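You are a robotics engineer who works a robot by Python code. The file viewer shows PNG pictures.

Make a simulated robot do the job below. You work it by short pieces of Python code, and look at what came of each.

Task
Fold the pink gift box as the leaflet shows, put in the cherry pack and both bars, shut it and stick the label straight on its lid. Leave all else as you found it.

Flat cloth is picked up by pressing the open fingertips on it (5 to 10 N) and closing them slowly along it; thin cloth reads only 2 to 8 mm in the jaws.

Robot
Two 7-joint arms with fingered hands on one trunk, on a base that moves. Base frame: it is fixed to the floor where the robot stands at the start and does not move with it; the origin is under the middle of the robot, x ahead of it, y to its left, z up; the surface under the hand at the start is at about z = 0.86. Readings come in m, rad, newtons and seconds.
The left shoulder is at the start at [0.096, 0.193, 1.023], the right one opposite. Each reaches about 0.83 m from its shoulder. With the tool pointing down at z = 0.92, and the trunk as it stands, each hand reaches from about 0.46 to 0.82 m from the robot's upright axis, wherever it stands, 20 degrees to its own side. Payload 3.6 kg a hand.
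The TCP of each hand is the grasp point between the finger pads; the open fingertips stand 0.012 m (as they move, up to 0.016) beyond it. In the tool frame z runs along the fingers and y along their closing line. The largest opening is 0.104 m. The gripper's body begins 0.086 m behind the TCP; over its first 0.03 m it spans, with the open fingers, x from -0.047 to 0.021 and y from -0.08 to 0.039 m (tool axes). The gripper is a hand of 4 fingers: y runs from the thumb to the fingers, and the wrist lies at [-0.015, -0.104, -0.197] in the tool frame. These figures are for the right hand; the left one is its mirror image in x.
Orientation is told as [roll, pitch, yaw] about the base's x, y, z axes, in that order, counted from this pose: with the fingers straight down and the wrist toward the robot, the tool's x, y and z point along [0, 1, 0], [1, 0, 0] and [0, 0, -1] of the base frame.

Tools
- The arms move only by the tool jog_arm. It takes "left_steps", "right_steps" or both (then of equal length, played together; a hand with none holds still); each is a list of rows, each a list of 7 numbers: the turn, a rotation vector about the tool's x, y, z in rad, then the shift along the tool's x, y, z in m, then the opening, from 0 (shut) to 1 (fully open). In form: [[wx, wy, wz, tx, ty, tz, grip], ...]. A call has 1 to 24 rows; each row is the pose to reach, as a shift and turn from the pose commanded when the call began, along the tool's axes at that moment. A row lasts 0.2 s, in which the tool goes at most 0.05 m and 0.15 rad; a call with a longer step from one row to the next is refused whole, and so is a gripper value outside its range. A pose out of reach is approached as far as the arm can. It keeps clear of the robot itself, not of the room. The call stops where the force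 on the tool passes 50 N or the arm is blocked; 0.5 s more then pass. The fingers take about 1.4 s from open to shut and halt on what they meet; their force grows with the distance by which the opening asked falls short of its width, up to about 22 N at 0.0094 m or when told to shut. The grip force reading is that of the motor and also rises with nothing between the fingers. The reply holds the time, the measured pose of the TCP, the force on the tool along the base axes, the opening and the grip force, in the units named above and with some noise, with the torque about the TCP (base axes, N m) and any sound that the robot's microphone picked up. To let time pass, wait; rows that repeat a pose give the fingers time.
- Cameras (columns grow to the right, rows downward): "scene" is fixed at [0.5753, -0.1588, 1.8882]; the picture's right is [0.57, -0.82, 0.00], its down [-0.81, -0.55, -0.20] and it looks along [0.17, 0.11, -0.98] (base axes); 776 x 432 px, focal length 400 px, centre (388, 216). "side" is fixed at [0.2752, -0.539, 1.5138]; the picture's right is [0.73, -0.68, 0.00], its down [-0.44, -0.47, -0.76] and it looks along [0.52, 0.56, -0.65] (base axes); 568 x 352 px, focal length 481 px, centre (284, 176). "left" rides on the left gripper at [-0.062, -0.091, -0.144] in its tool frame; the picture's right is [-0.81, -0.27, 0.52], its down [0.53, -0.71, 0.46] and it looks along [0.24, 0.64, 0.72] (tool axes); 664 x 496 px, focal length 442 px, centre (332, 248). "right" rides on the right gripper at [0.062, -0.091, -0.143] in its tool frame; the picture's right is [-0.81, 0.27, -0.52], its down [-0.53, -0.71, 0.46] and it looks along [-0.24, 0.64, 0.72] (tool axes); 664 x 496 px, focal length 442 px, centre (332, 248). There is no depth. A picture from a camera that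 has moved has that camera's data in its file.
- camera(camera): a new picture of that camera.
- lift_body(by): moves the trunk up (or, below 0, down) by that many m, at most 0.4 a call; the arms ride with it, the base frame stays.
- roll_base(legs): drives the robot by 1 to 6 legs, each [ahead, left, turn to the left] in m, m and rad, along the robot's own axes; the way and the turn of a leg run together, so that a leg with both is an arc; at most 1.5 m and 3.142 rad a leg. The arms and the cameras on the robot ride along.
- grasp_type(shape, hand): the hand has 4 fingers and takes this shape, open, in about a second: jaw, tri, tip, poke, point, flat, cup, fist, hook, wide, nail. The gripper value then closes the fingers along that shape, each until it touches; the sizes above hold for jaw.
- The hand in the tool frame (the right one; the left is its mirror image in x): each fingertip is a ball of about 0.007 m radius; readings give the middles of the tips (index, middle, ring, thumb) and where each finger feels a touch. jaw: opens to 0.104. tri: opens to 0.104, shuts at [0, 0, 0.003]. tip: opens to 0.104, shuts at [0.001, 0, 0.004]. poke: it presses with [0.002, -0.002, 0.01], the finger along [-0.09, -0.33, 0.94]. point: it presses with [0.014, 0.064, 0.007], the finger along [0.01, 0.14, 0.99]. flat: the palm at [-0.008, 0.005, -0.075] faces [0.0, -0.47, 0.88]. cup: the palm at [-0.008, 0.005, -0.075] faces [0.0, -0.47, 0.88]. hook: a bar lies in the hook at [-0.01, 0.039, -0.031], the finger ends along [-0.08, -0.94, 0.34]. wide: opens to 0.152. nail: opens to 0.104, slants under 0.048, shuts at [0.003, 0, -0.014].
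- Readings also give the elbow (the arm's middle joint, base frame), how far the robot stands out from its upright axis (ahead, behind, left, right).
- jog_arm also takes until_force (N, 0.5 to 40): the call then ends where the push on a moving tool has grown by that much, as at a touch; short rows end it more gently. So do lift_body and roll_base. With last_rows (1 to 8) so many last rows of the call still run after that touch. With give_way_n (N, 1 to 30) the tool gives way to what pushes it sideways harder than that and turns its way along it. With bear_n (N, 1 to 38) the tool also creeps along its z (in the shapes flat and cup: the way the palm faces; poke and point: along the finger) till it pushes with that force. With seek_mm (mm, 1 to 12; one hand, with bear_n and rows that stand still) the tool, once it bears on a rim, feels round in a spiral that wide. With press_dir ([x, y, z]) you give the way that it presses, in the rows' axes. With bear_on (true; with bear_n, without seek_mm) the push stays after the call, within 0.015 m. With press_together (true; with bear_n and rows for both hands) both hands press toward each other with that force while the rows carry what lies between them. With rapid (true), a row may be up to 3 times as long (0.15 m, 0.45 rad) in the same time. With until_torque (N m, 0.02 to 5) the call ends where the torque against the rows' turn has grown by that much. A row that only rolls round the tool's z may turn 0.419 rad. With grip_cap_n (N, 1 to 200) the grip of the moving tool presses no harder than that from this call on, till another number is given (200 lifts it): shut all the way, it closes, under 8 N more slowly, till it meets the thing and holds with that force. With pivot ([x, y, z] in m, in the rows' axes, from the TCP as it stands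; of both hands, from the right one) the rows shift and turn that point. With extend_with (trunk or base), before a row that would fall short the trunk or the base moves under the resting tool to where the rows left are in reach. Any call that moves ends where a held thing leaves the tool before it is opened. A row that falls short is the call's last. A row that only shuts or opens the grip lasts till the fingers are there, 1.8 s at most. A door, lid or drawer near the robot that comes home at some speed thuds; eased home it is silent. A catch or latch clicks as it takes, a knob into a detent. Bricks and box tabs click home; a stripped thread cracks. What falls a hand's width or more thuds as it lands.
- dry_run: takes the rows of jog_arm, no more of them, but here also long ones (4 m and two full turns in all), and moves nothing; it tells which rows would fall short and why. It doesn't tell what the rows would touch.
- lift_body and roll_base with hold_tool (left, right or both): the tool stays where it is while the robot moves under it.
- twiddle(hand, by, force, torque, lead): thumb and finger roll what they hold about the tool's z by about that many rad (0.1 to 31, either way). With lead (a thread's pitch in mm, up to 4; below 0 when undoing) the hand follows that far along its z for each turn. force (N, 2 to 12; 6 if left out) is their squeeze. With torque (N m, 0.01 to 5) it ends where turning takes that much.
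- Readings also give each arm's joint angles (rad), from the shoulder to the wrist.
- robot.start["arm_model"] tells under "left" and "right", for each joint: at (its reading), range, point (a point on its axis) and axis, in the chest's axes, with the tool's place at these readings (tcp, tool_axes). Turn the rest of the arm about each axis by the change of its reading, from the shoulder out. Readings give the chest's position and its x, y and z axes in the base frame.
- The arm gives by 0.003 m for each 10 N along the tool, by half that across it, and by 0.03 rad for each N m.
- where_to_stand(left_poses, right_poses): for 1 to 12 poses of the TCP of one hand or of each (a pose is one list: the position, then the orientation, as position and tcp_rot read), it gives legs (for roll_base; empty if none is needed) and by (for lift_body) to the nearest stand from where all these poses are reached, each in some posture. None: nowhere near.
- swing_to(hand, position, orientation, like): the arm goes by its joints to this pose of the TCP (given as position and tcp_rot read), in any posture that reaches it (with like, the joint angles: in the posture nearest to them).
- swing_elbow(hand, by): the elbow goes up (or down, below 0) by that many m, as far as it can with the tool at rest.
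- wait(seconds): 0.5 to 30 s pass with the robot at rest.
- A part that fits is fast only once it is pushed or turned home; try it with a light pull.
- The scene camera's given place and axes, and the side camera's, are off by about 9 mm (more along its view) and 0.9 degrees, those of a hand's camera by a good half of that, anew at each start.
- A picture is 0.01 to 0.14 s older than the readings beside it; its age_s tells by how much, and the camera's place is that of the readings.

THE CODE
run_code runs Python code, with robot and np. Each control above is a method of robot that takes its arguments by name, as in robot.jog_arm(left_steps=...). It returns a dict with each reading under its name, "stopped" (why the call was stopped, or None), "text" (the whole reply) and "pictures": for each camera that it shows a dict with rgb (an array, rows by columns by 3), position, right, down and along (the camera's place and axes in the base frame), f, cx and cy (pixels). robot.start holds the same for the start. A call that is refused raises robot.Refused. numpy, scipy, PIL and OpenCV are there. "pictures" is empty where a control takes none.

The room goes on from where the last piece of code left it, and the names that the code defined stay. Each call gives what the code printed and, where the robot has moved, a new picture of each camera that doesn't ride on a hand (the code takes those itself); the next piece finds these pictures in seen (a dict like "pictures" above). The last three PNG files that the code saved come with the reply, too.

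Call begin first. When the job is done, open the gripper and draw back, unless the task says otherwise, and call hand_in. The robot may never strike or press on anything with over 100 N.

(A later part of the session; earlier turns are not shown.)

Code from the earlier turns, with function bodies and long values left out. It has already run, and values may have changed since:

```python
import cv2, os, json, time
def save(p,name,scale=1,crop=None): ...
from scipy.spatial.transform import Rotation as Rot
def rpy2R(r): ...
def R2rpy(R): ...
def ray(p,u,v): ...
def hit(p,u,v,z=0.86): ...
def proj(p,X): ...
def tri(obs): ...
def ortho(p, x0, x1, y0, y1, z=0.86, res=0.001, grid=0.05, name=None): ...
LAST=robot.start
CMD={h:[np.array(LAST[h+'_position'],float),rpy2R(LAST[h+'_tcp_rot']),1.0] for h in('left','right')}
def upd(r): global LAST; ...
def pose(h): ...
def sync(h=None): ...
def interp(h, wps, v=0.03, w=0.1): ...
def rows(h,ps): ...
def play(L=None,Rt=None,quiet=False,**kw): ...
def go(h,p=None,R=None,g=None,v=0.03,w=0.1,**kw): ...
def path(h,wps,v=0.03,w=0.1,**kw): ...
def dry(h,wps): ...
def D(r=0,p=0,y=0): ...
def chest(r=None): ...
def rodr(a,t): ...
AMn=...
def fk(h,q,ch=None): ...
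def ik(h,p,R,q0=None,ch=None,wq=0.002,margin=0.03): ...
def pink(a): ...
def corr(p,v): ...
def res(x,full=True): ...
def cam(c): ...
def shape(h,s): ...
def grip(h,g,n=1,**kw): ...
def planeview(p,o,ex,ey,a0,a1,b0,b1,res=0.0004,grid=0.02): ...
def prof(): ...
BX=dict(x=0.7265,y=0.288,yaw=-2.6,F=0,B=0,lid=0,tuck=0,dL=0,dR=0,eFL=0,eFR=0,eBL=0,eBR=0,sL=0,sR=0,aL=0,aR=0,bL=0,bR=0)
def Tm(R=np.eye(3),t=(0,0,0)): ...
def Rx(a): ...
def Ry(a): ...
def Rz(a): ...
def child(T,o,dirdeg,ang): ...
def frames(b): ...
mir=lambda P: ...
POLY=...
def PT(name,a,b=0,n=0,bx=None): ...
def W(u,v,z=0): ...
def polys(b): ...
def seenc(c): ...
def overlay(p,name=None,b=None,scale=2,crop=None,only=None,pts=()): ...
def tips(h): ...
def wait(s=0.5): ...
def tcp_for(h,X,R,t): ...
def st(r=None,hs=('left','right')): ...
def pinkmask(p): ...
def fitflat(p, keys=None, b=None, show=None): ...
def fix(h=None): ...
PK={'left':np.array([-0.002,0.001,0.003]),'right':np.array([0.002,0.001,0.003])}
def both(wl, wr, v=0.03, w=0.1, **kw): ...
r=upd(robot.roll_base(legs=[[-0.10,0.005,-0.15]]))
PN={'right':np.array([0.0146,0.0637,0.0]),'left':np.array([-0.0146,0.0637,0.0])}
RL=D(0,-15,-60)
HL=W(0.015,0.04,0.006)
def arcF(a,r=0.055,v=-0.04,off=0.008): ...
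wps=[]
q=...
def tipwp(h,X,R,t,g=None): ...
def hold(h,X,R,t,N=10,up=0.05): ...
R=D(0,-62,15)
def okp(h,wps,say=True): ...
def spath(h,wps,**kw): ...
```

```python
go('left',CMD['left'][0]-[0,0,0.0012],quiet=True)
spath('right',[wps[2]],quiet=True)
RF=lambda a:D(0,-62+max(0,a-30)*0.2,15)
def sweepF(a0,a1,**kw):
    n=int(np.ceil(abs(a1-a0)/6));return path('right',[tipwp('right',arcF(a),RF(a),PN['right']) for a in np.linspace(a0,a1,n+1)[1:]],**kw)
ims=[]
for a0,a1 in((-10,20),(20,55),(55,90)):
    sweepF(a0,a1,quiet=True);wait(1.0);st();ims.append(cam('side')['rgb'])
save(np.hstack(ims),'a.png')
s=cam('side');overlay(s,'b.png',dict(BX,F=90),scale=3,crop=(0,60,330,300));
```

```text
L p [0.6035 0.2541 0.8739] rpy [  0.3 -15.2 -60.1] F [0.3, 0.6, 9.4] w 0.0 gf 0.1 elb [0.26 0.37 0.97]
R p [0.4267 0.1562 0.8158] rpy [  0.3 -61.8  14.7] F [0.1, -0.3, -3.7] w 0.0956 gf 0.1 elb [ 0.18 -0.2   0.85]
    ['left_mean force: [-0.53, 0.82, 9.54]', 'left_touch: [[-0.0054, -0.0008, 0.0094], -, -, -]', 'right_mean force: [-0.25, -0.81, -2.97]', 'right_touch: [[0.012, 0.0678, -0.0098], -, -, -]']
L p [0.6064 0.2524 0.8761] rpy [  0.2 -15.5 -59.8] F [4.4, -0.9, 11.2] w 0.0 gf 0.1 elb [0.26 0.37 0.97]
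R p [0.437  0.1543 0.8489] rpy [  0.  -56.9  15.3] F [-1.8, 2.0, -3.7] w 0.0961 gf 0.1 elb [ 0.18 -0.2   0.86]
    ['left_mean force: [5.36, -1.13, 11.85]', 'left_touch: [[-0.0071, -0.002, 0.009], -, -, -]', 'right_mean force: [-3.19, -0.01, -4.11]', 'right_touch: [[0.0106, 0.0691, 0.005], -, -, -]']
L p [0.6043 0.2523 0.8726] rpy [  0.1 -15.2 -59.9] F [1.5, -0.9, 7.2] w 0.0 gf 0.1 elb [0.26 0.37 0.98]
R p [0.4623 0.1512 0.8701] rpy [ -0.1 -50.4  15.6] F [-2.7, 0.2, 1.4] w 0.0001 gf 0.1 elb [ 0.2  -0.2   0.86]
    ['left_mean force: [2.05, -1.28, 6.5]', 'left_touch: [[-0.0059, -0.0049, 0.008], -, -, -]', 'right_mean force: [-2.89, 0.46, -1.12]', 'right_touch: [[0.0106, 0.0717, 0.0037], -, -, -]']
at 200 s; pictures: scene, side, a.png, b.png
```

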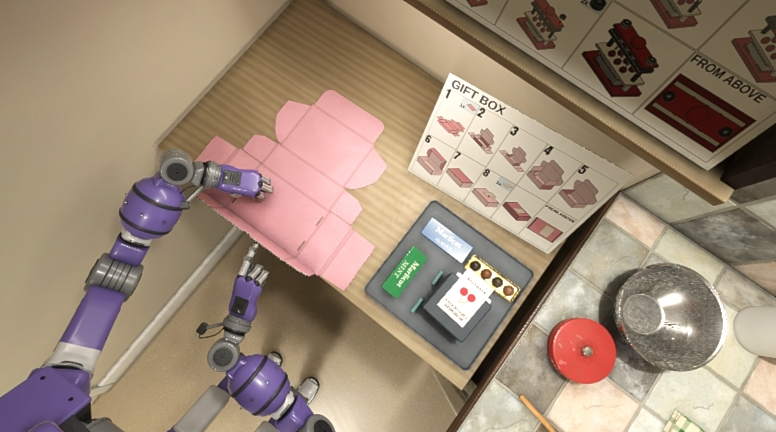

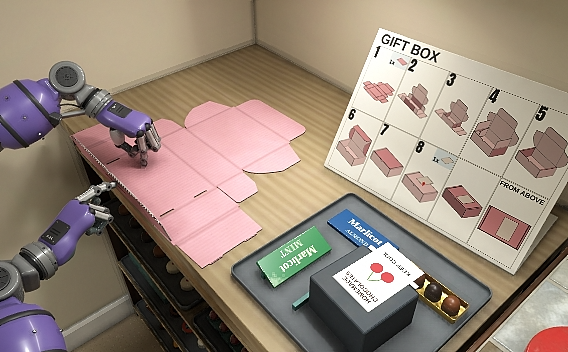

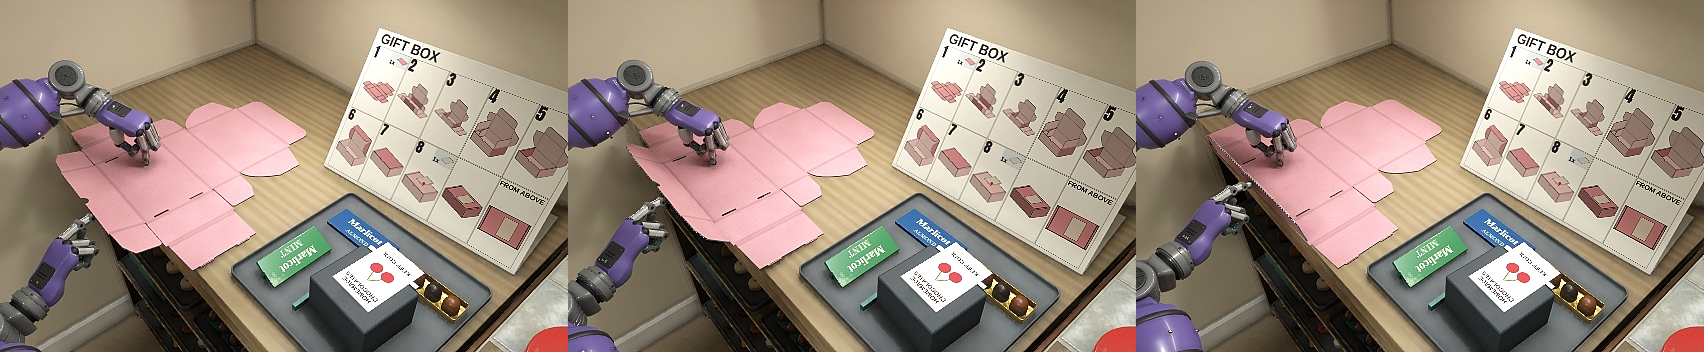

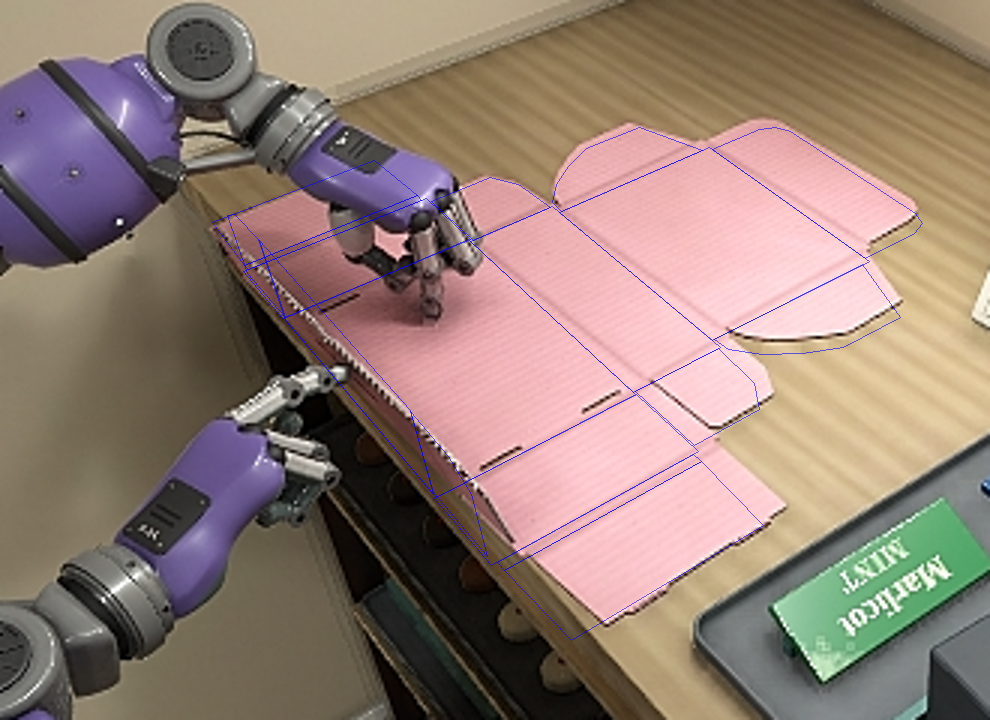

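```python
def fitbox(ps,keys,b=None,only=None):
    pass
s1=cam('scene');d1=cam('side');r1=cam('right')
go('right',CMD['right'][0]+[-0.05,0,0.0]);wait(1.0)
s=cam('scene');BX.update(F=60,x=0.598,yaw=-0.5);BX.update(fitflat(s,['lid','tuck','dL','dR','eBR','bR','sR']));print(BX['x'],BX['y'],BX['yaw'])
overlay(s,'a.png',scale=4,crop=(150,60,420,330));
overlay(cam('right'),'b.png',scale=1.7);overlay(r1,'c.png',dict(BX,F=75),scale=1.7);
```

```text
R p [0.4143 0.1488 0.8688] rpy [  0.1 -50.   15.1] F [0.6, -0.5, 0.6] w 0.0961 gf 0.1 elb [ 0.18 -0.2   0.85]
    ['left_touch: [[-0.0057, -0.0054, 0.0075], -, -, -]']
0.5919 0.2087 -0.19
at 202 s; pictures: scene, side, a.png, b.png, c.png
```

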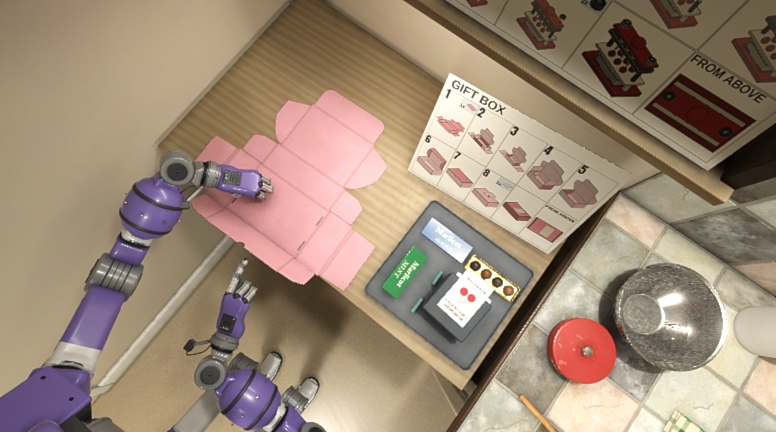

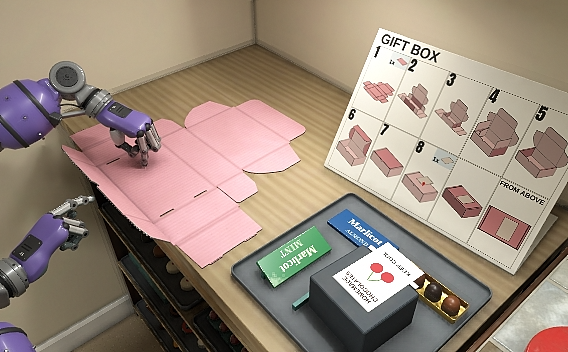

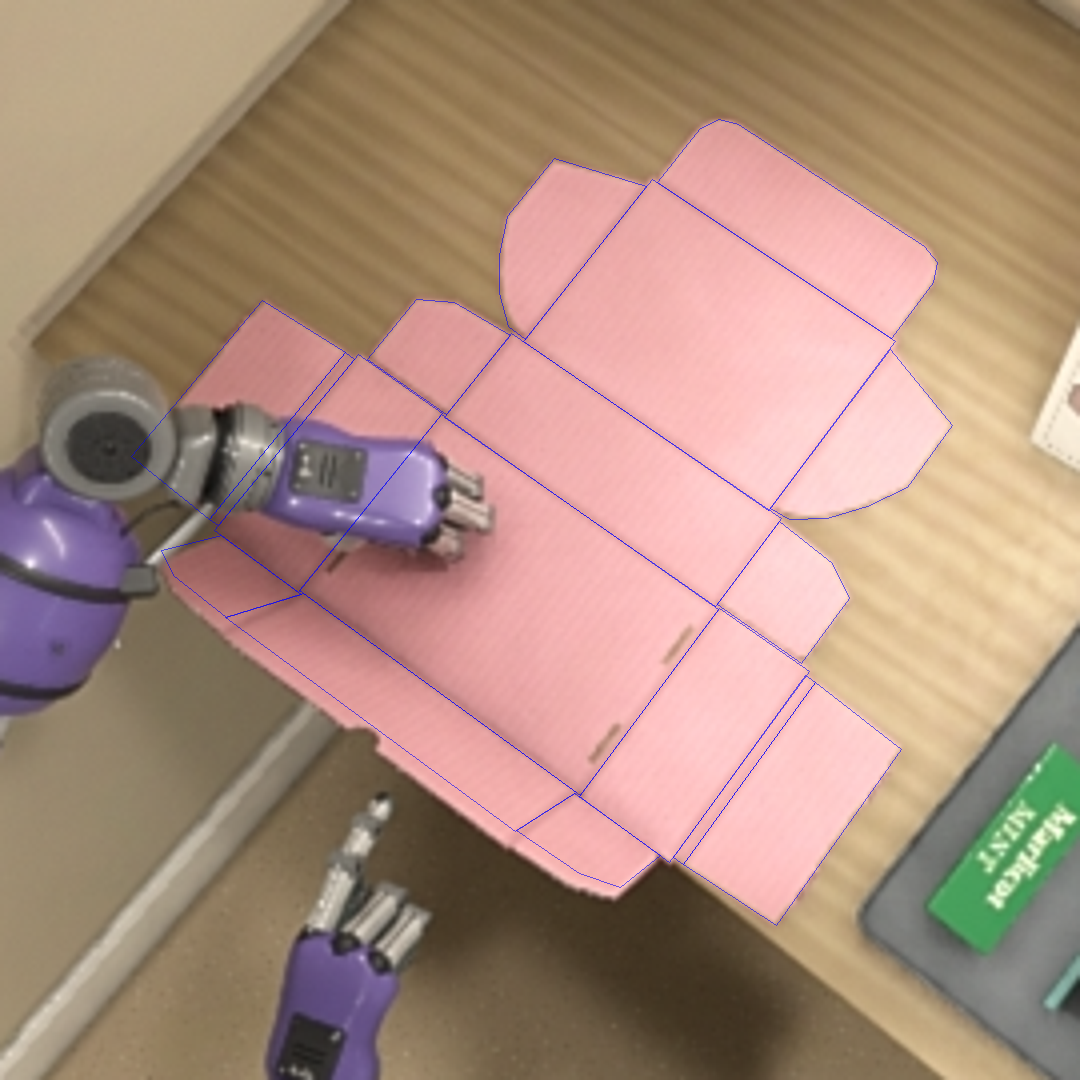

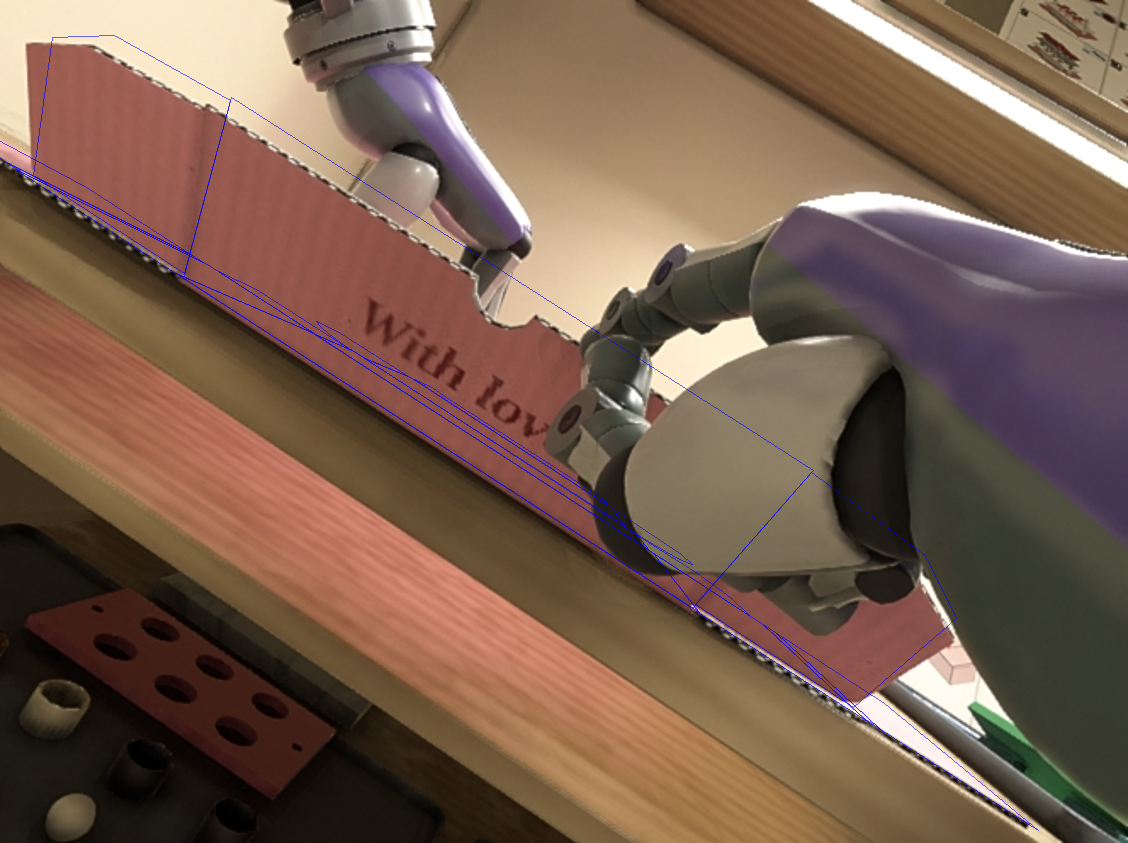

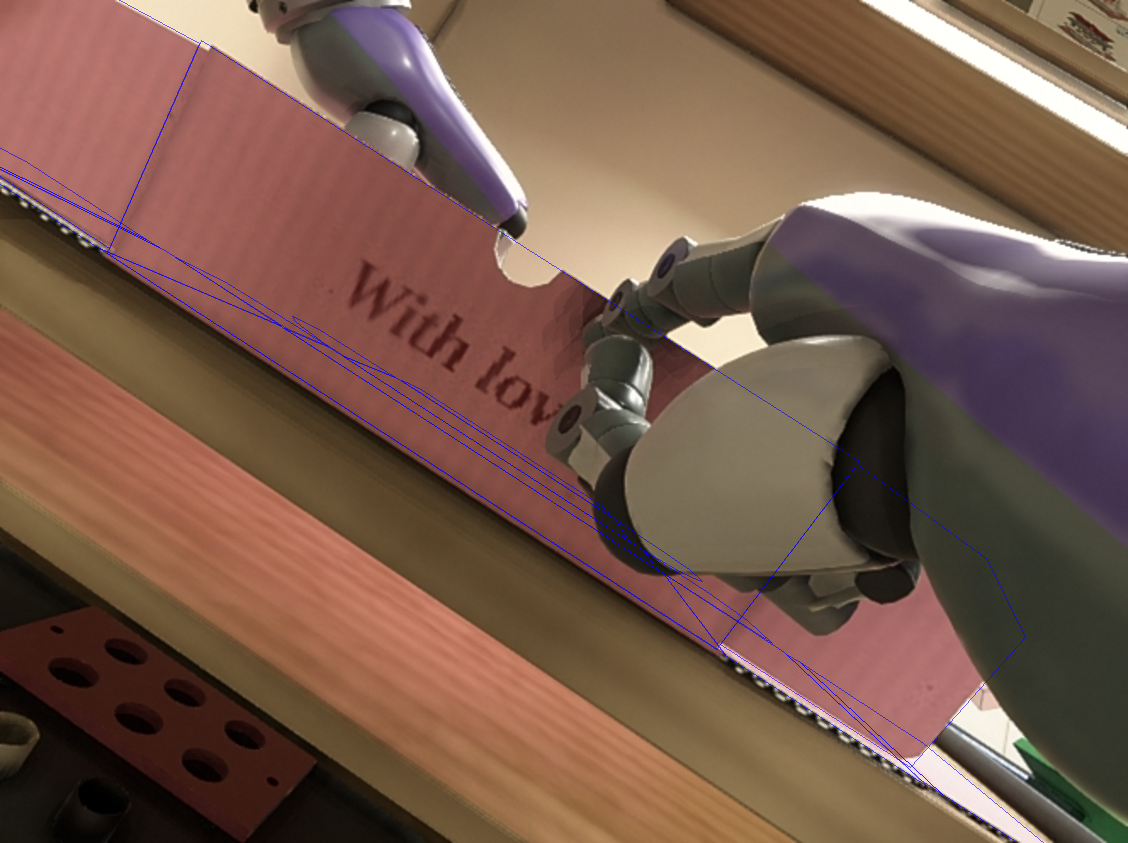

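```python
r=go('left',CMD['left'][0]-[0,0,0.005],v=0.002)
RF=lambda a:D(0,-50+max(0,a-60)*0.25,15)
def arcF(a,r=0.055,v=-0.02,off=0.010): return PT('F',r,-v,-off,dict(BX,F=a))
path('right',[tipwp('right',arcF(45),RF(45),PN['right'])],quiet=True)
pics=[]
for a0,a1 in((45,80),(80,100),(100,122)):
    sweepF(a0,a1,quiet=True);wait(1.0);st();pics.append(cam('scene'))
r1=cam('right');l1=cam('left')
overlay(pics[-1],'a.png',dict(BX,F=120),scale=4,crop=(150,60,420,330));overlay(l1,'b.png',dict(BX,F=120),scale=1.7);
```

```text
L p [0.6046 0.2513 0.8719] rpy [  0.  -15.4 -59.8] F [1.7, -1.9, 14.3] w 0.0 gf 0.0 elb [0.26 0.37 0.97]
    ['left_touch: [[-0.0066, -0.007, 0.0085], -, -, -]']
L p [0.6046 0.2512 0.872 ] rpy [  0.  -15.4 -59.8] F [0.8, -3.1, 13.8] w 0.0 gf 0.1 elb [0.26 0.37 0.97]
R p [0.4545 0.1644 0.8678] rpy [  0.1 -44.9  15.2] F [-2.6, 0.5, -1.6] w 0.0 gf 0.0 elb [ 0.2  -0.18  0.87]
    ['left_mean force: [0.79, -2.23, 14.22]', 'left_touch: [[-0.0069, -0.0052, 0.0074], -, -, -]', 'right_mean force: [-2.4, 0.19, -1.69]', 'right_touch: [[0.0099, 0.0687, 0.0053], -, -, -]']
L p [0.6046 0.2513 0.8718] rpy [  0.  -15.4 -59.8] F [1.9, -1.9, 14.1] w 0.0 gf 0.1 elb [0.26 0.37 0.97]
R p [0.4695 0.1611 0.8779] rpy [ -0.1 -40.1  15.5] F [-4.0, 0.1, -1.3] w 0.0 gf 0.1 elb [ 0.22 -0.17  0.87]
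    ['left_mean force: [1.23, -2.12, 13.72]', 'left_touch: [[-0.0069, -0.0069, 0.0076], -, -, -]', 'right_mean force: [-3.64, -0.66, -1.21]', 'right_touch: [[0.0105, 0.0697, 0.0052], -, -, -]']
L p [0.6043 0.2517 0.872 ] rpy [  0.  -15.4 -59.8] F [0.5, -1.3, 14.4] w 0.0 gf 0.2 elb [0.26 0.37 0.97]
R p [0.4863 0.1599 0.8797] rpy [  0.  -34.6  15.2] F [-2.0, -2.2, 0.4] w 0.0 gf 0.0 elb [ 0.23 -0.17  0.88]
    ['left_mean force: [0.99, -1.38, 13.92]', 'left_touch: [[-0.0058, -0.006, 0.0075], -, -, -]', 'right_mean force: [-3.39, -1.06, 0.69]', 'right_touch: [[0.0112, 0.0701, 0.0047], -, -, -]']
at 212 s; pictures: scene, side, a.png, b.png
```

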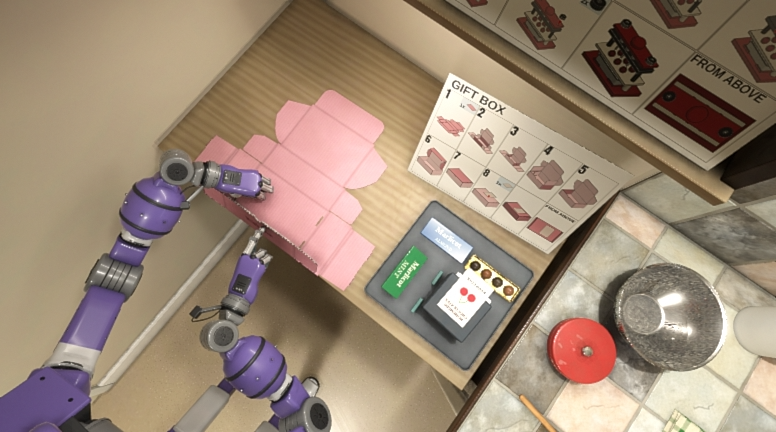

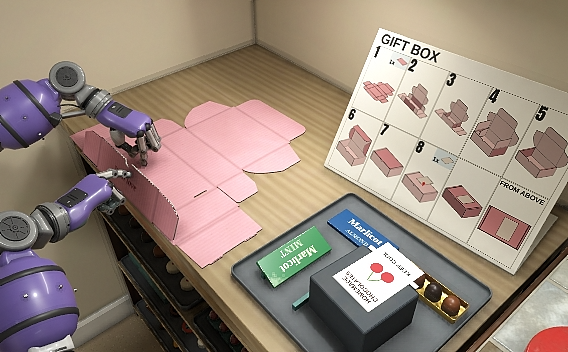

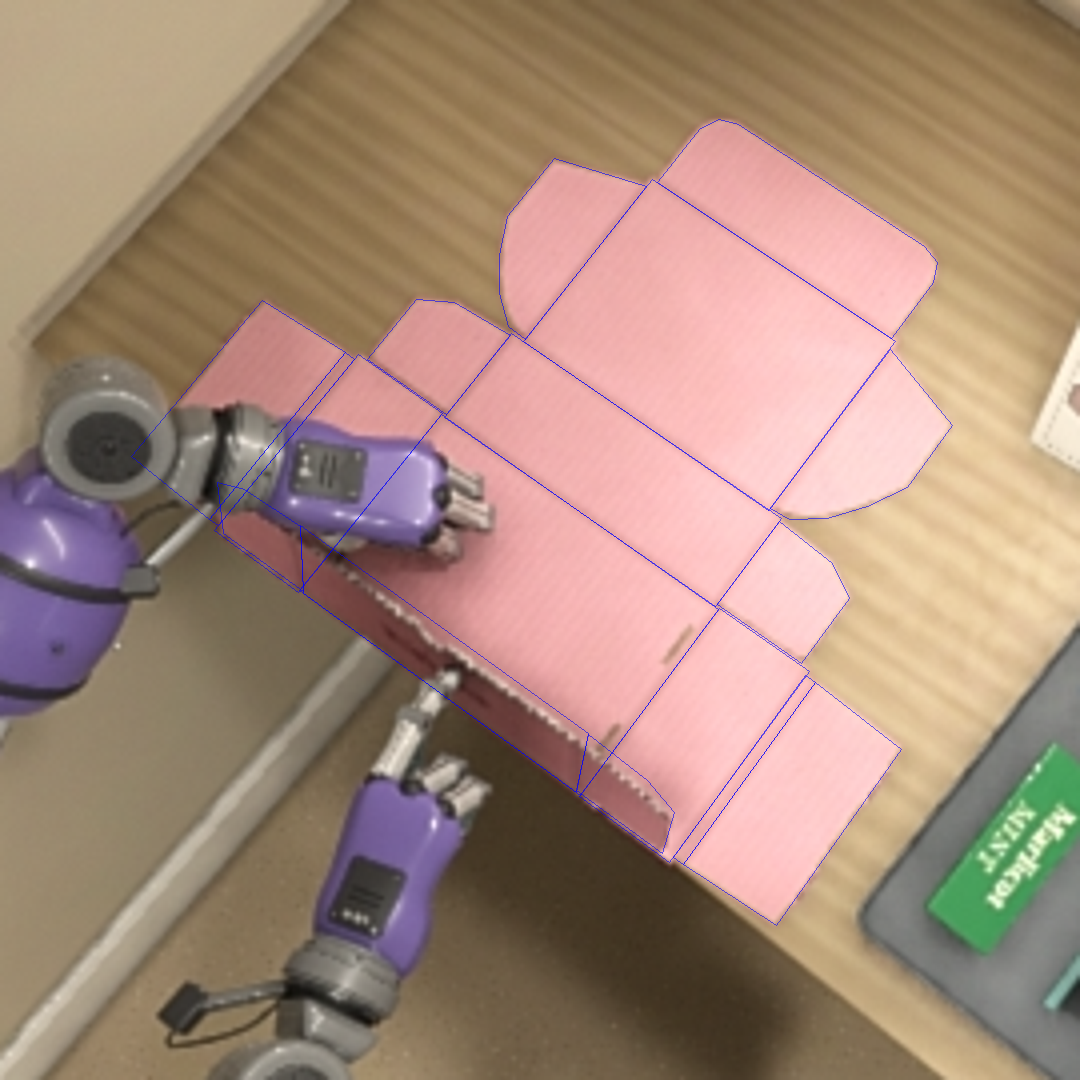

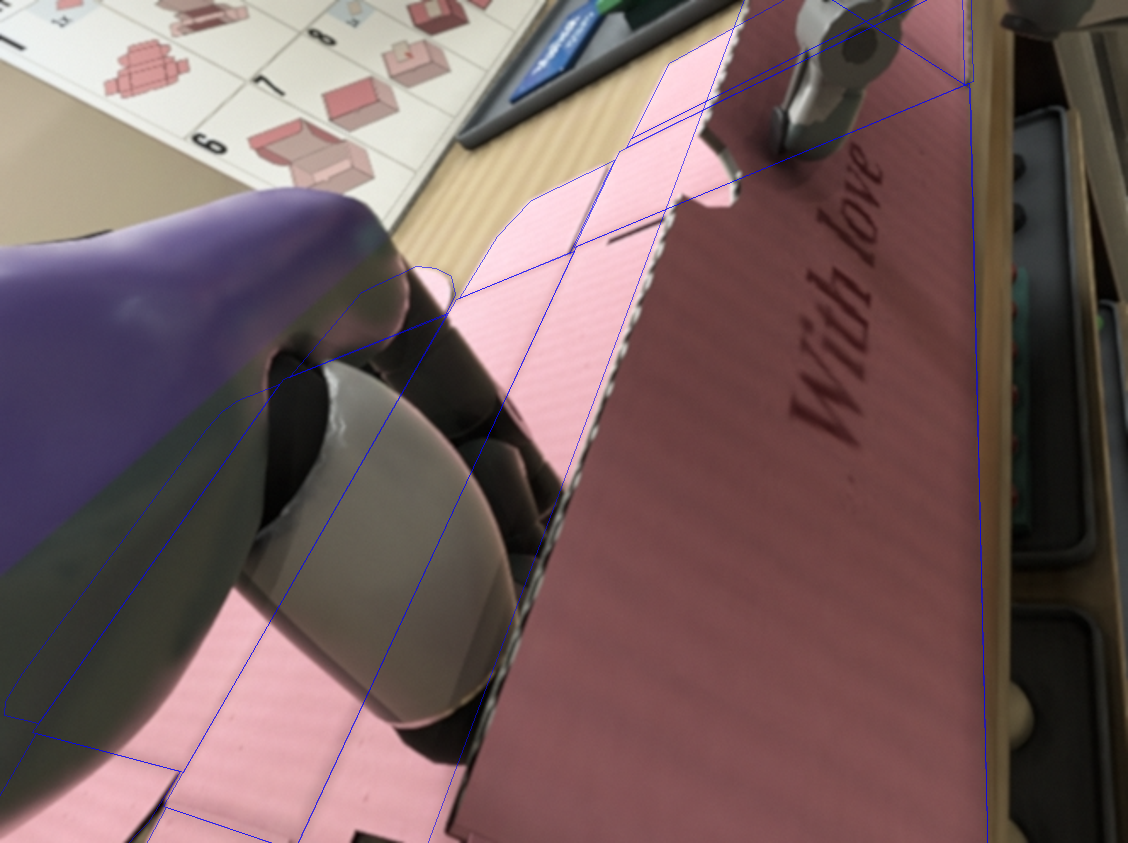

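```python
from scipy.ndimage import map_coordinates
def edgescore(p,b,edges,cache={}):
    k=id(p['rgb'])
    if k not in cache:
        if len(cache)>12: cache.clear()
        cache[k]=(p['rgb'],cv2.GaussianBlur(p['rgb'].astype(np.float32),(0,0),0.8))
    I=cache[k][1];T=frames(b);tot=[]
    for name,A,B in edges:
        t=np.linspace(0.05,0.95,30)[:,None];Q=np.array(A)*(1-t)+np.array(B)*t
        P=(T[name]@np.c_[Q,np.zeros(len(Q)),np.ones(len(Q))].T).T[:,:3]
        if ((P-p['position'])@p['along']).min()<0.02: continue
        uv=proj(p,P)-0.5;d=uv[-1]-uv[0];n=np.array([-d[1],d[0]])/(np.linalg.norm(d)+1e-9)
        ok=(uv[:,0]>2)&(uv[:,1]>2)&(uv[:,0]<I.shape[1]-3)&(uv[:,1]<I.shape[0]-3)
        f=lambda w:np.stack([map_coordinates(I[...,c],[w[:,1],w[:,0]],order=1,mode='nearest') for c in range(3)],-1)
        tot.append((np.sqrt(np.linalg.norm(f(uv+1.5*n)-f(uv-1.5*n),axis=1))*ok).mean())
    return sum(tot)
def free_edges(name):
    P=POLY[name];return [(name,P[i],P[i+1]) for i in range(len(P)-1) if np.hypot(*(np.array(P[i])-P[i+1]))>0.015]
def scan(ps,key,rng,edges=None,b=None):
    b=b or BX;edges=edges or free_edges(key);rng=np.array(rng,float)
    sc=np.array([sum(edgescore(p,dict(b,**{key:a}),edges) for p in ps) for a in rng]);return float(rng[sc.argmax()])
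print('held',scan([l1,r1],'F',np.arange(100,130,0.5)))
path('right',[tipwp('right',arcF(100),RF(100),PN['right']),tipwp('right',arcF(70,off=0.02),RF(90),PN['right'])],quiet=True)
for t in (0.5,3,10,20):
    wait(t);l=cam('left');print(LAST['t'],scan([l,cam('scene'),cam('side')],'F',np.arange(70,110,0.25)))
BX['F']=scan([l,cam('scene'),cam('side')],'F',np.arange(70,110,0.25))
overlay(l,'b.png',scale=1.7);
```

```text
held 114.0
213.9 76.0
216.9 76.0
226.9 76.0
246.9 76.0
at 247 s; pictures: scene, side, b.png
```

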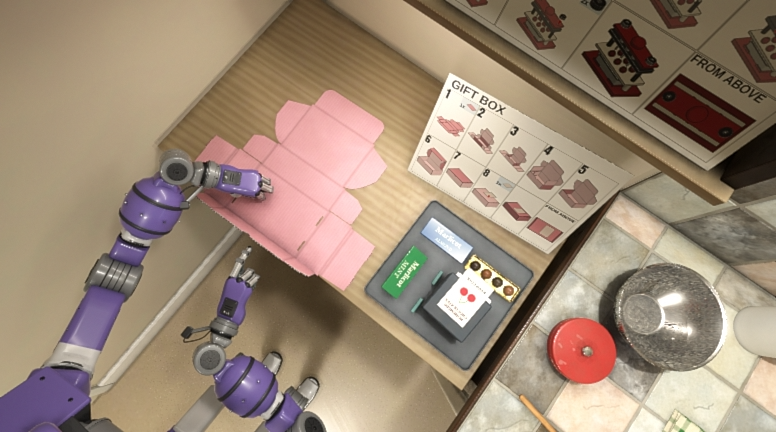

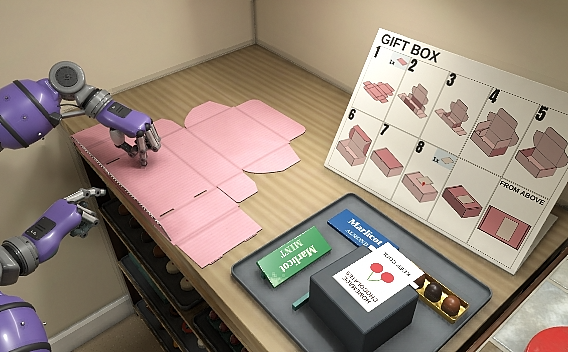

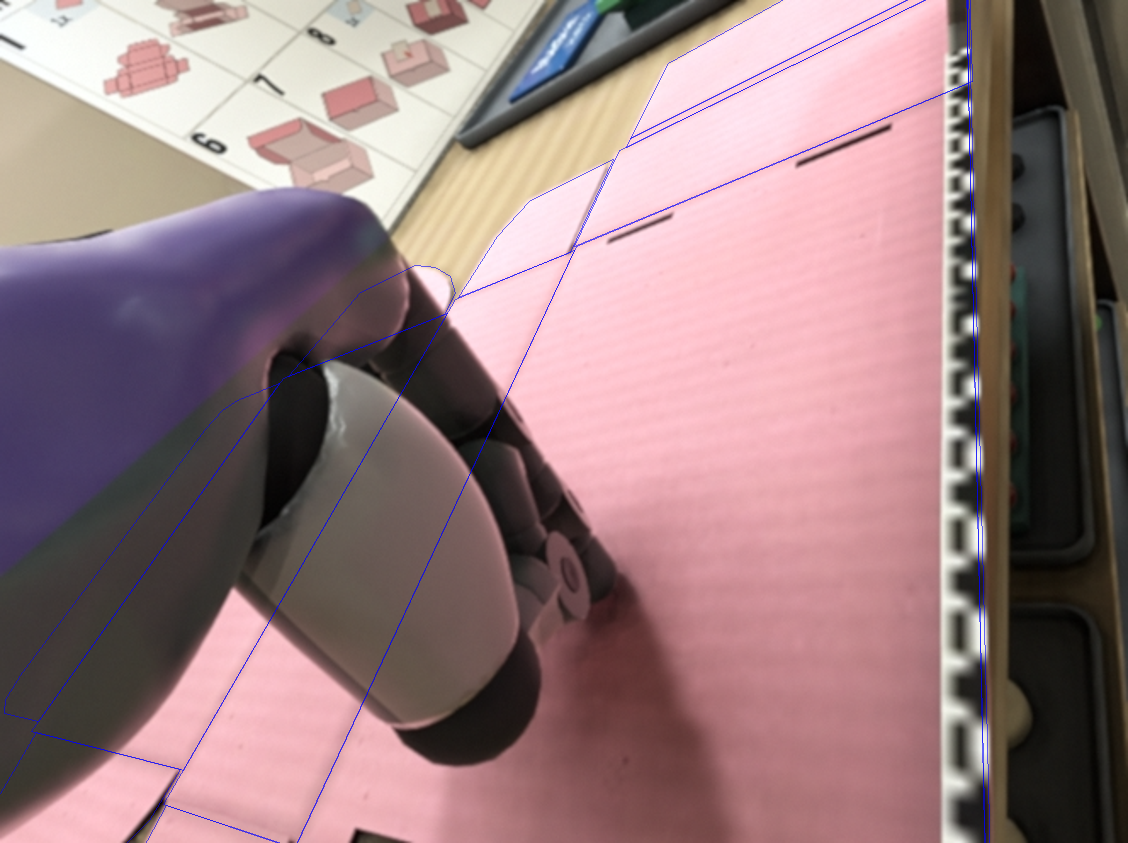

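```python
go('left',CMD['left'][0]+[0,0,0.025],quiet=True);fix()
hold('left',W(0.042,0.03,0.006),D(0,-15,-62),PK['left'],N=28,up=0.02)
RF=lambda a:D(0,-48+max(0,a-60)*0.25,15)
def arcF(a,r=0.052,v=-0.03,off=0.008): return PT('F',r,-v,-off,dict(BX,F=a))
path('right',[tipwp('right',arcF(72),RF(72),PN['right'])],quiet=True)
for a0,a1 in((72,118),(118,128),(128,136)):
    sweepF(a0,a1,quiet=True);wait(0.7);st();l1=cam('left');print(scan([l1,cam('scene'),cam('side')],'F',np.arange(100,150,0.5)))
overlay(l1,'b.png',dict(BX,F=135),scale=1.7);
```

```text
L p [0.6338 0.242  0.8714] rpy [ -0.3 -15.  -61.9] F [0.0, 0.3, 0.3] w 0.0 gf 0.2 elb [0.29 0.35 1.  ]
    ["stopped in row 5 (left hand): the force on the tool changed by as much as was asked; the commanded pose now lies on the row's line, as far along as the tool got"]
L p [0.6345 0.2406 0.8729] rpy [  0.1 -15.8 -62. ] F [-0.9, -1.0, 13.1] w 0.0 gf 0.1 elb [0.29 0.35 1.  ]
    ['left_touch: [[-0.0055, 0.003, 0.0104], -, -, -]']
L p [0.6352 0.2415 0.8716] rpy [  0.2 -15.9 -62. ] F [0.1, -0.2, 12.8] w 0.0 gf 0.1 elb [0.29 0.35 1.  ]
R p [0.4852 0.1525 0.877 ] rpy [ -0.2 -33.6  15.6] F [-2.5, -0.1, 0.4] w 0.0959 gf 0.1 elb [ 0.23 -0.18  0.88]
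    ['left_mean force: [-0.62, 1.35, 12.89]', 'left_touch: [[-0.0043, 0.0047, 0.0111], -, -, -]', 'right_mean force: [-3.64, -0.92, -0.11]', 'right_touch: [[0.0105, 0.068, 0.0048], -, -, -]']
113.5
L p [0.6353 0.2413 0.8714] rpy [  0.2 -15.9 -62. ] F [-1.2, 0.2, 12.9] w 0.0 gf 0.0 elb [0.29 0.35 0.99]
R p [0.4906 0.1516 0.876 ] rpy [  0.1 -31.1  15.2] F [-4.5, 0.4, 1.3] w 0.0001 gf 0.0 elb [ 0.24 -0.17  0.88]
    ['left_mean force: [-0.2, 0.62, 12.34]', 'left_touch: [[-0.005, 0.0039, 0.0105], -, -, -]', 'right_mean force: [-3.95, -0.66, 0.77]', 'right_touch: [[0.0116, 0.0696, 0.0057], -, -, -]']
125.0
L p [0.6358 0.2412 0.8715] rpy [  0.2 -15.9 -62. ] F [1.7, -2.1, 11.9] w 0.0 gf 0.0 elb [0.29 0.35 0.99]
R p [0.4979 0.1502 0.8741] rpy [  0.1 -29.4  15.4] F [-4.0, 0.7, 1.4] w 0.0001 gf 0.1 elb [ 0.24 -0.17  0.88]
    ['left_mean force: [2.0, -1.03, 10.79]', 'left_touch: [[-0.0043, 0.0027, 0.0106], -, -, -]', 'right_mean force: [-4.39, 0.56, 1.85]', 'right_touch: [[0.0108, 0.0705, 0.005], -, -, -]']
139.5
at 259 s; pictures: scene, side, b.png
```

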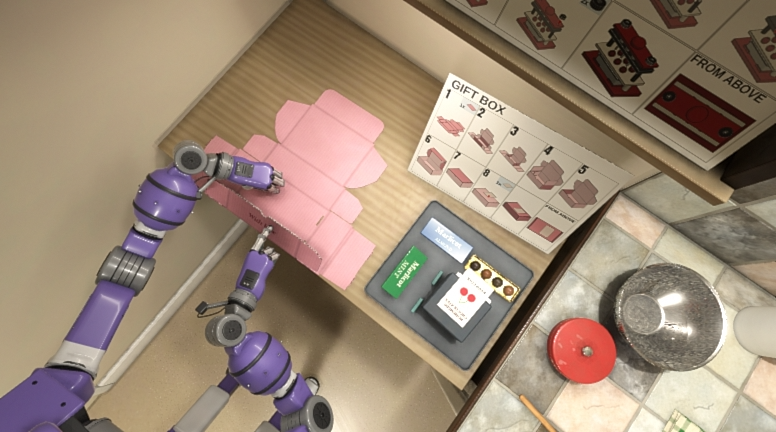

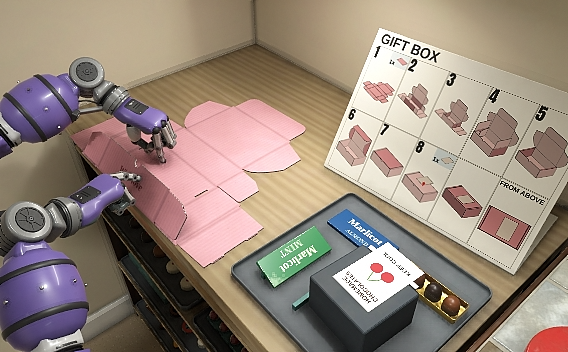

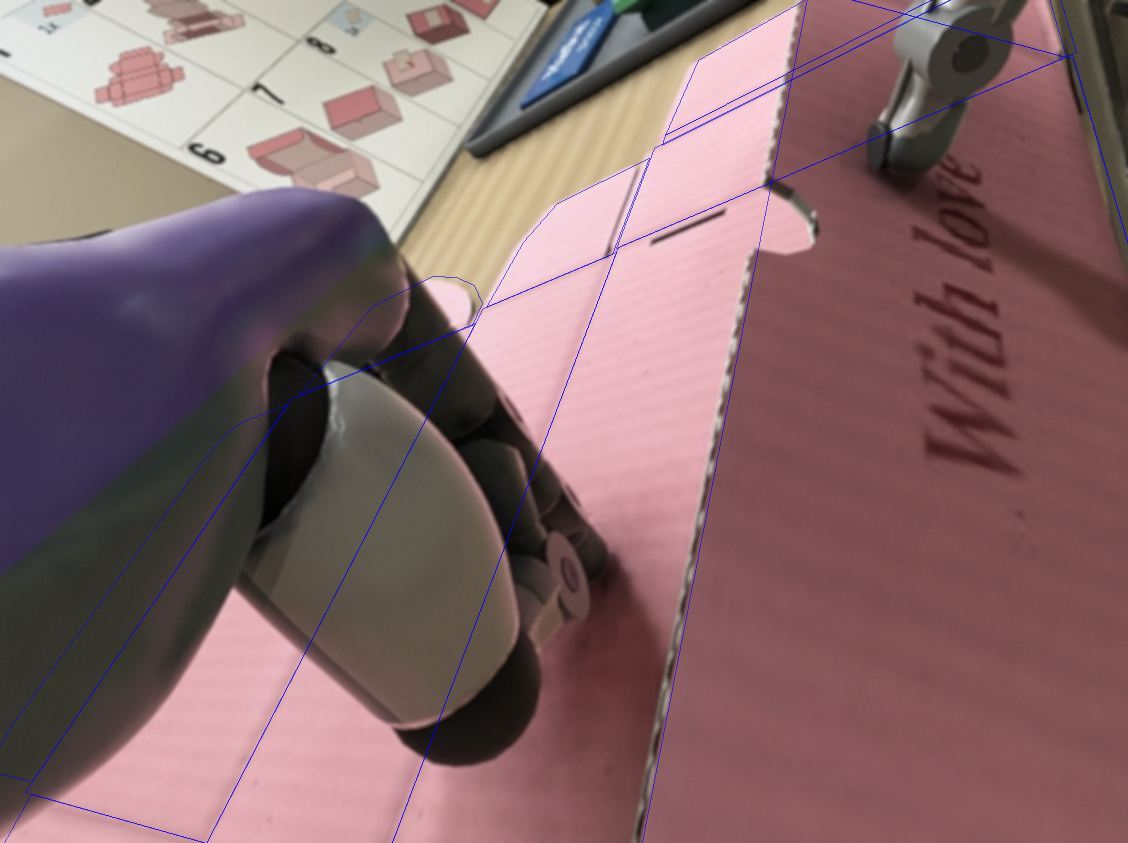

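```python
path('right',[tipwp('right',arcF(110),RF(110),PN['right']),tipwp('right',arcF(85,off=0.025),RF(100),PN['right'])],quiet=True)
wait(1);s=cam('scene');l=cam('left')
BX.update(fitflat(s,['lid','tuck','dL','dR','eBR','bR','sR']));print(BX['x'],BX['y'],BX['yaw'])
BX['F']=scan([l,s,cam('side')],'F',np.arange(70,110,0.25));print(BX['F'])
overlay(l,'b.png',scale=1.7);overlay(cam('side'),'a.png',scale=3,crop=(0,60,330,300));
```

```text
0.5932 0.2081 0.23
93.0
at 261 s; pictures: scene, side, b.png, a.png
```

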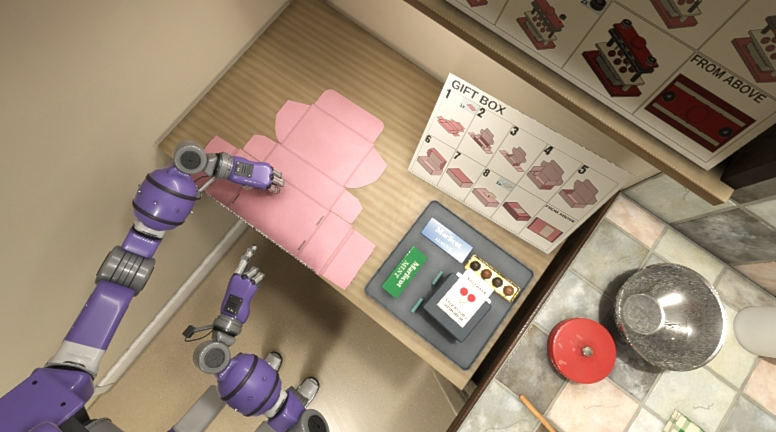

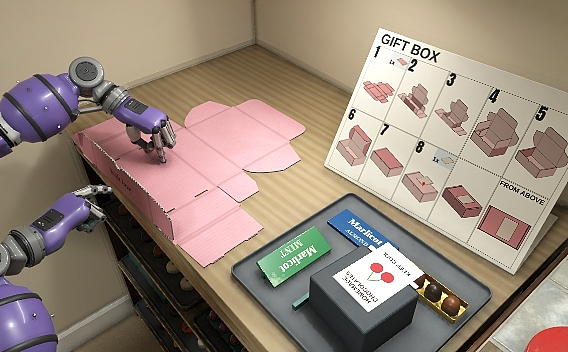

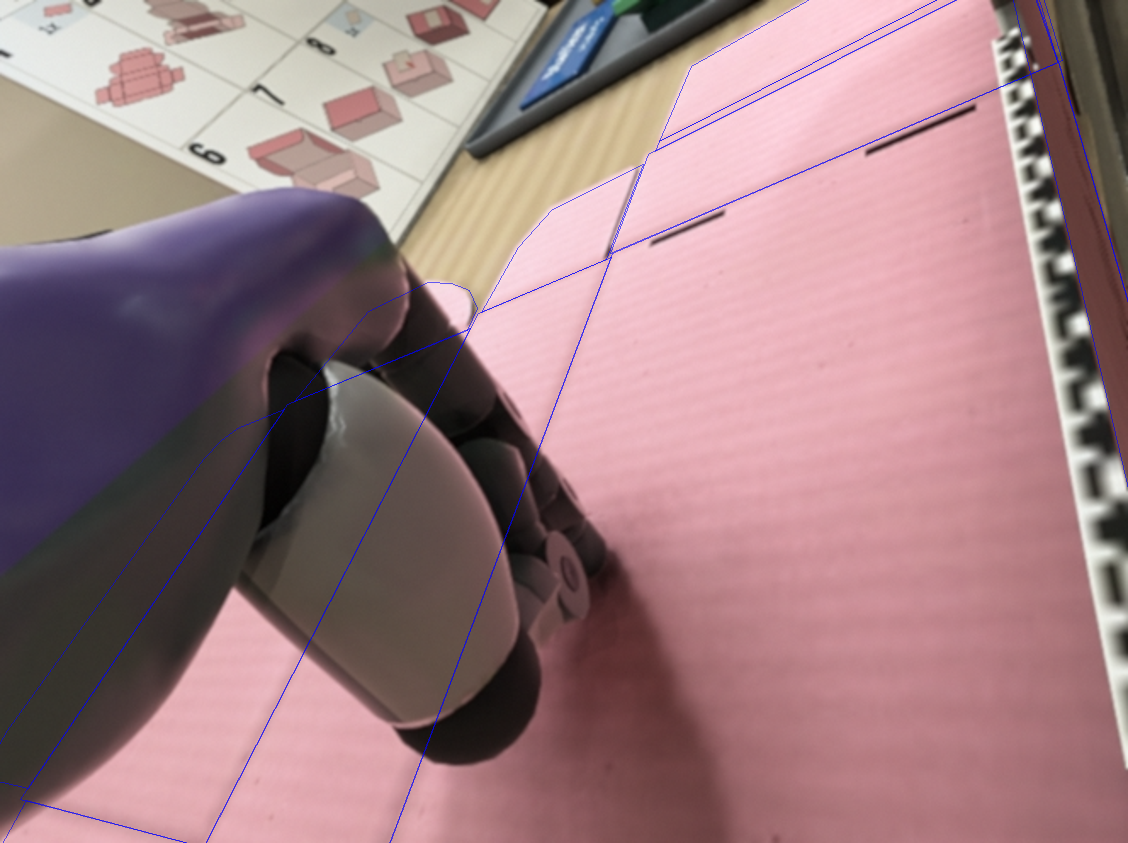

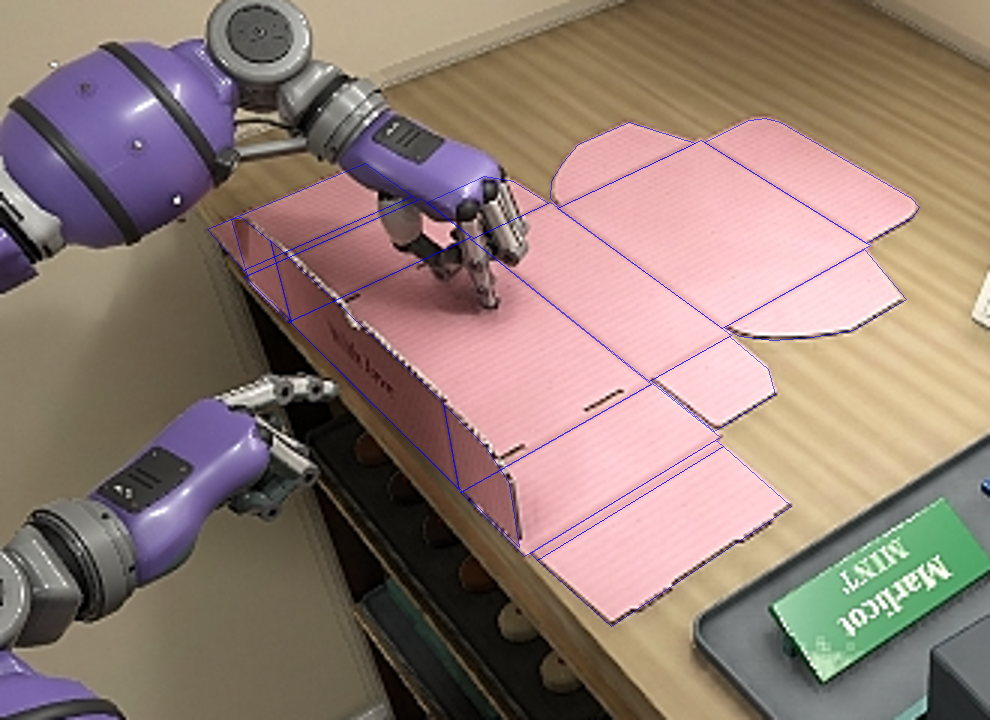

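```python
def chest_at(bx,by,hd,z):
    zs=[1.03,1.125,1.222,1.31];xo=np.interp(z,zs,[0.080,0.061,0.041,0.022]);bow=np.interp(z,zs,[37,31.8,24,15])
    Rb=Rz(np.degrees(hd));return np.array([bx,by,0])+Rb@[xo,0,z],Rb@Ry(bow)
def segd(a,b,c,d):
    t=np.linspace(0,1,8)[:,None];A=a+(b-a)*t;B=c+(d-c)*t;return np.linalg.norm(A[:,None]-B[None],axis=-1).min()
def jac(h,q,ch):
    p,R,P,A=fk(h,q,ch);return p,R,P,np.r_[np.cross(A,p-P).T,A.T]
def ik2(h,p,R,q0,ch=None,it=60,center=0.05):
    # damped least squares with a pull to mid range in the null space
    m=AMn[h];lo,hi=m['rng'][:,0],m['rng'][:,1];mid=(lo+hi)/2;half=(hi-lo)/2;q=np.clip(np.array(q0,float),lo,hi);ch=ch or chest()
    for i in range(it):
        a,b,P,J=jac(h,q,ch);e=np.r_[p-a,0.25*Rot.from_matrix(R@b.T).as_rotvec()];J[3:]*=0.25
        Ji=J.T@np.linalg.inv(J@J.T+1e-4*np.eye(6));x=(q-mid)/half
        dq=Ji@e-(np.eye(7)-Ji@J)@(x**5/half)*center*(3 if i<it-8 else 0)
        n=np.abs(dq).max();q=np.clip(q+dq*min(1,0.3/max(n,1e-9)),lo,hi)
    a,b,P,J=jac(h,q,ch);err=np.linalg.norm(p-a)+0.25*np.linalg.norm(Rot.from_matrix(R@b.T).as_rotvec())
    mg=np.minimum(q-lo,hi-q);mg[3]=min(hi[3]-q[3],q[3]-0.35)
    return q,err,mg.min(),P
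QN={'left':[1.2,0.5,-0.4,1.4,0.8,-1.2,0.2],'right':[1.2,0.5,-0.4,1.4,0.8,-1.2,0.2]}
def clear(h,P,ch):
    # room left around elbow, forearm and wrist
    e,w=P[3],P[5];pts=e+(w-e)*np.linspace(0,1,6)[:,None]
    wall=min(0.615-0.06*x[0]-x[1]-0.075 for x in pts)
    tab=min(max(x[2]-0.86-0.065,0.53-x[0]-0.065) for x in pts)
    disp=min(np.linalg.norm(np.maximum(0,np.maximum([0.58,-0.40,0]-x,x-[0.76,-0.24,0.945])))-0.07 for x in pts)
    cnt=min(max(x[2]-0.93-0.075,x[1]+0.46-0.075) for x in pts)
    c,C=ch;body=min(segd(e,w,c+C@[0,0,0.05],c+C@[0,0,-0.35])-0.20,1)
    return min(wall,tab,disp,cnt,body)
def evalstand(st_,LP,RP,verbose=False):
    ch=chest_at(*st_);worst=9
    for h,PS in(('left',LP),('right',RP)):
        q=QN[h]
        for p,R,*_ in PS:
            q,err,mg,P=ik2(h,np.array(p),R,q,ch,it=30);c=clear(h,P,ch)
            s=min(mg,c*8) if err<0.003 else -err*10-0.05
            if verbose: print(h,q.round(2),'err %.3f margin %.2f clear %.3f'%(err,mg,c),P[3].round(2))
            worst=min(worst,s)
    return worst
import itertools
def search(LP,RP,xs=(0,0.08,0.16,0.22),ys=(-0.12,-0.05,0.02),hs=(0,0.3,0.6),zs=(1.10,1.16,1.22),top=5):
    out=[(evalstand(s,LP,RP),s) for s in itertools.product(xs,ys,hs,zs)];out.sort(reverse=True)
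    for o in out[:top]: print(round(o[0],2),o[1])
    return out[0][1]
def arc0(phi,r=0.128,v=0.0,off=0.010):
    a=np.radians(phi);return W(0.0745-r*np.cos(a)-off*np.sin(a),v,r*np.sin(a)-off*np.cos(a))
R0L=lambda phi:D(0,-62+max(0,phi-20)*0.3,5)
LP=[tipwp('left',arc0(0,r=0.18),R0L(0),PN['left'])]+[tipwp('left',arc0(a),R0L(a),PN['left']) for a in(0,50,100)]
RH=D(0,-30,112);HR=W(0.0745+0.04,-0.09,0.007)
RP=[tipwp('right',HR,RH,PK['right'])]
t0=time.time();best=search(LP,RP);print(time.time()-t0);evalstand(best,LP,RP,True)
```

```text
0.36 (0.08, -0.05, 0.6, 1.16)
0.26 (0.16, -0.05, 0.3, 1.22)
0.21 (0.08, 0.02, 0.6, 1.16)
0.17 (0.16, 0.02, 0.6, 1.22)
0.15 (0.08, 0.02, 0.6, 1.1)
6.206507921218872
left [ 0.26  0.27 -0.45  1.82  0.06  0.24  0.07] err 0.000 margin 0.67 clear 0.092 [-0.05  0.18  0.85]
left [ 0.41  0.19 -0.49  1.69  0.06  0.21  0.06] err 0.000 margin 0.59 clear 0.091 [0.   0.18 0.84]
left [ 0.56  0.15 -0.49  2.04  0.05 -0.44  0.11] err 0.000 margin 0.47 clear 0.106 [0.04 0.2  0.84]
left [ 1.03  0.04 -0.61  1.82  0.09 -0.93  0.26] err 0.000 margin 0.44 clear 0.090 [0.18 0.25 0.89]
right [ 1.43  0.52 -0.34  0.71  1.75 -1.55 -1.53] err 0.000 margin 0.36 clear 0.048 [ 0.53 -0.16  1.01]
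at 261 s; pictures: none, as the robot has not moved
```

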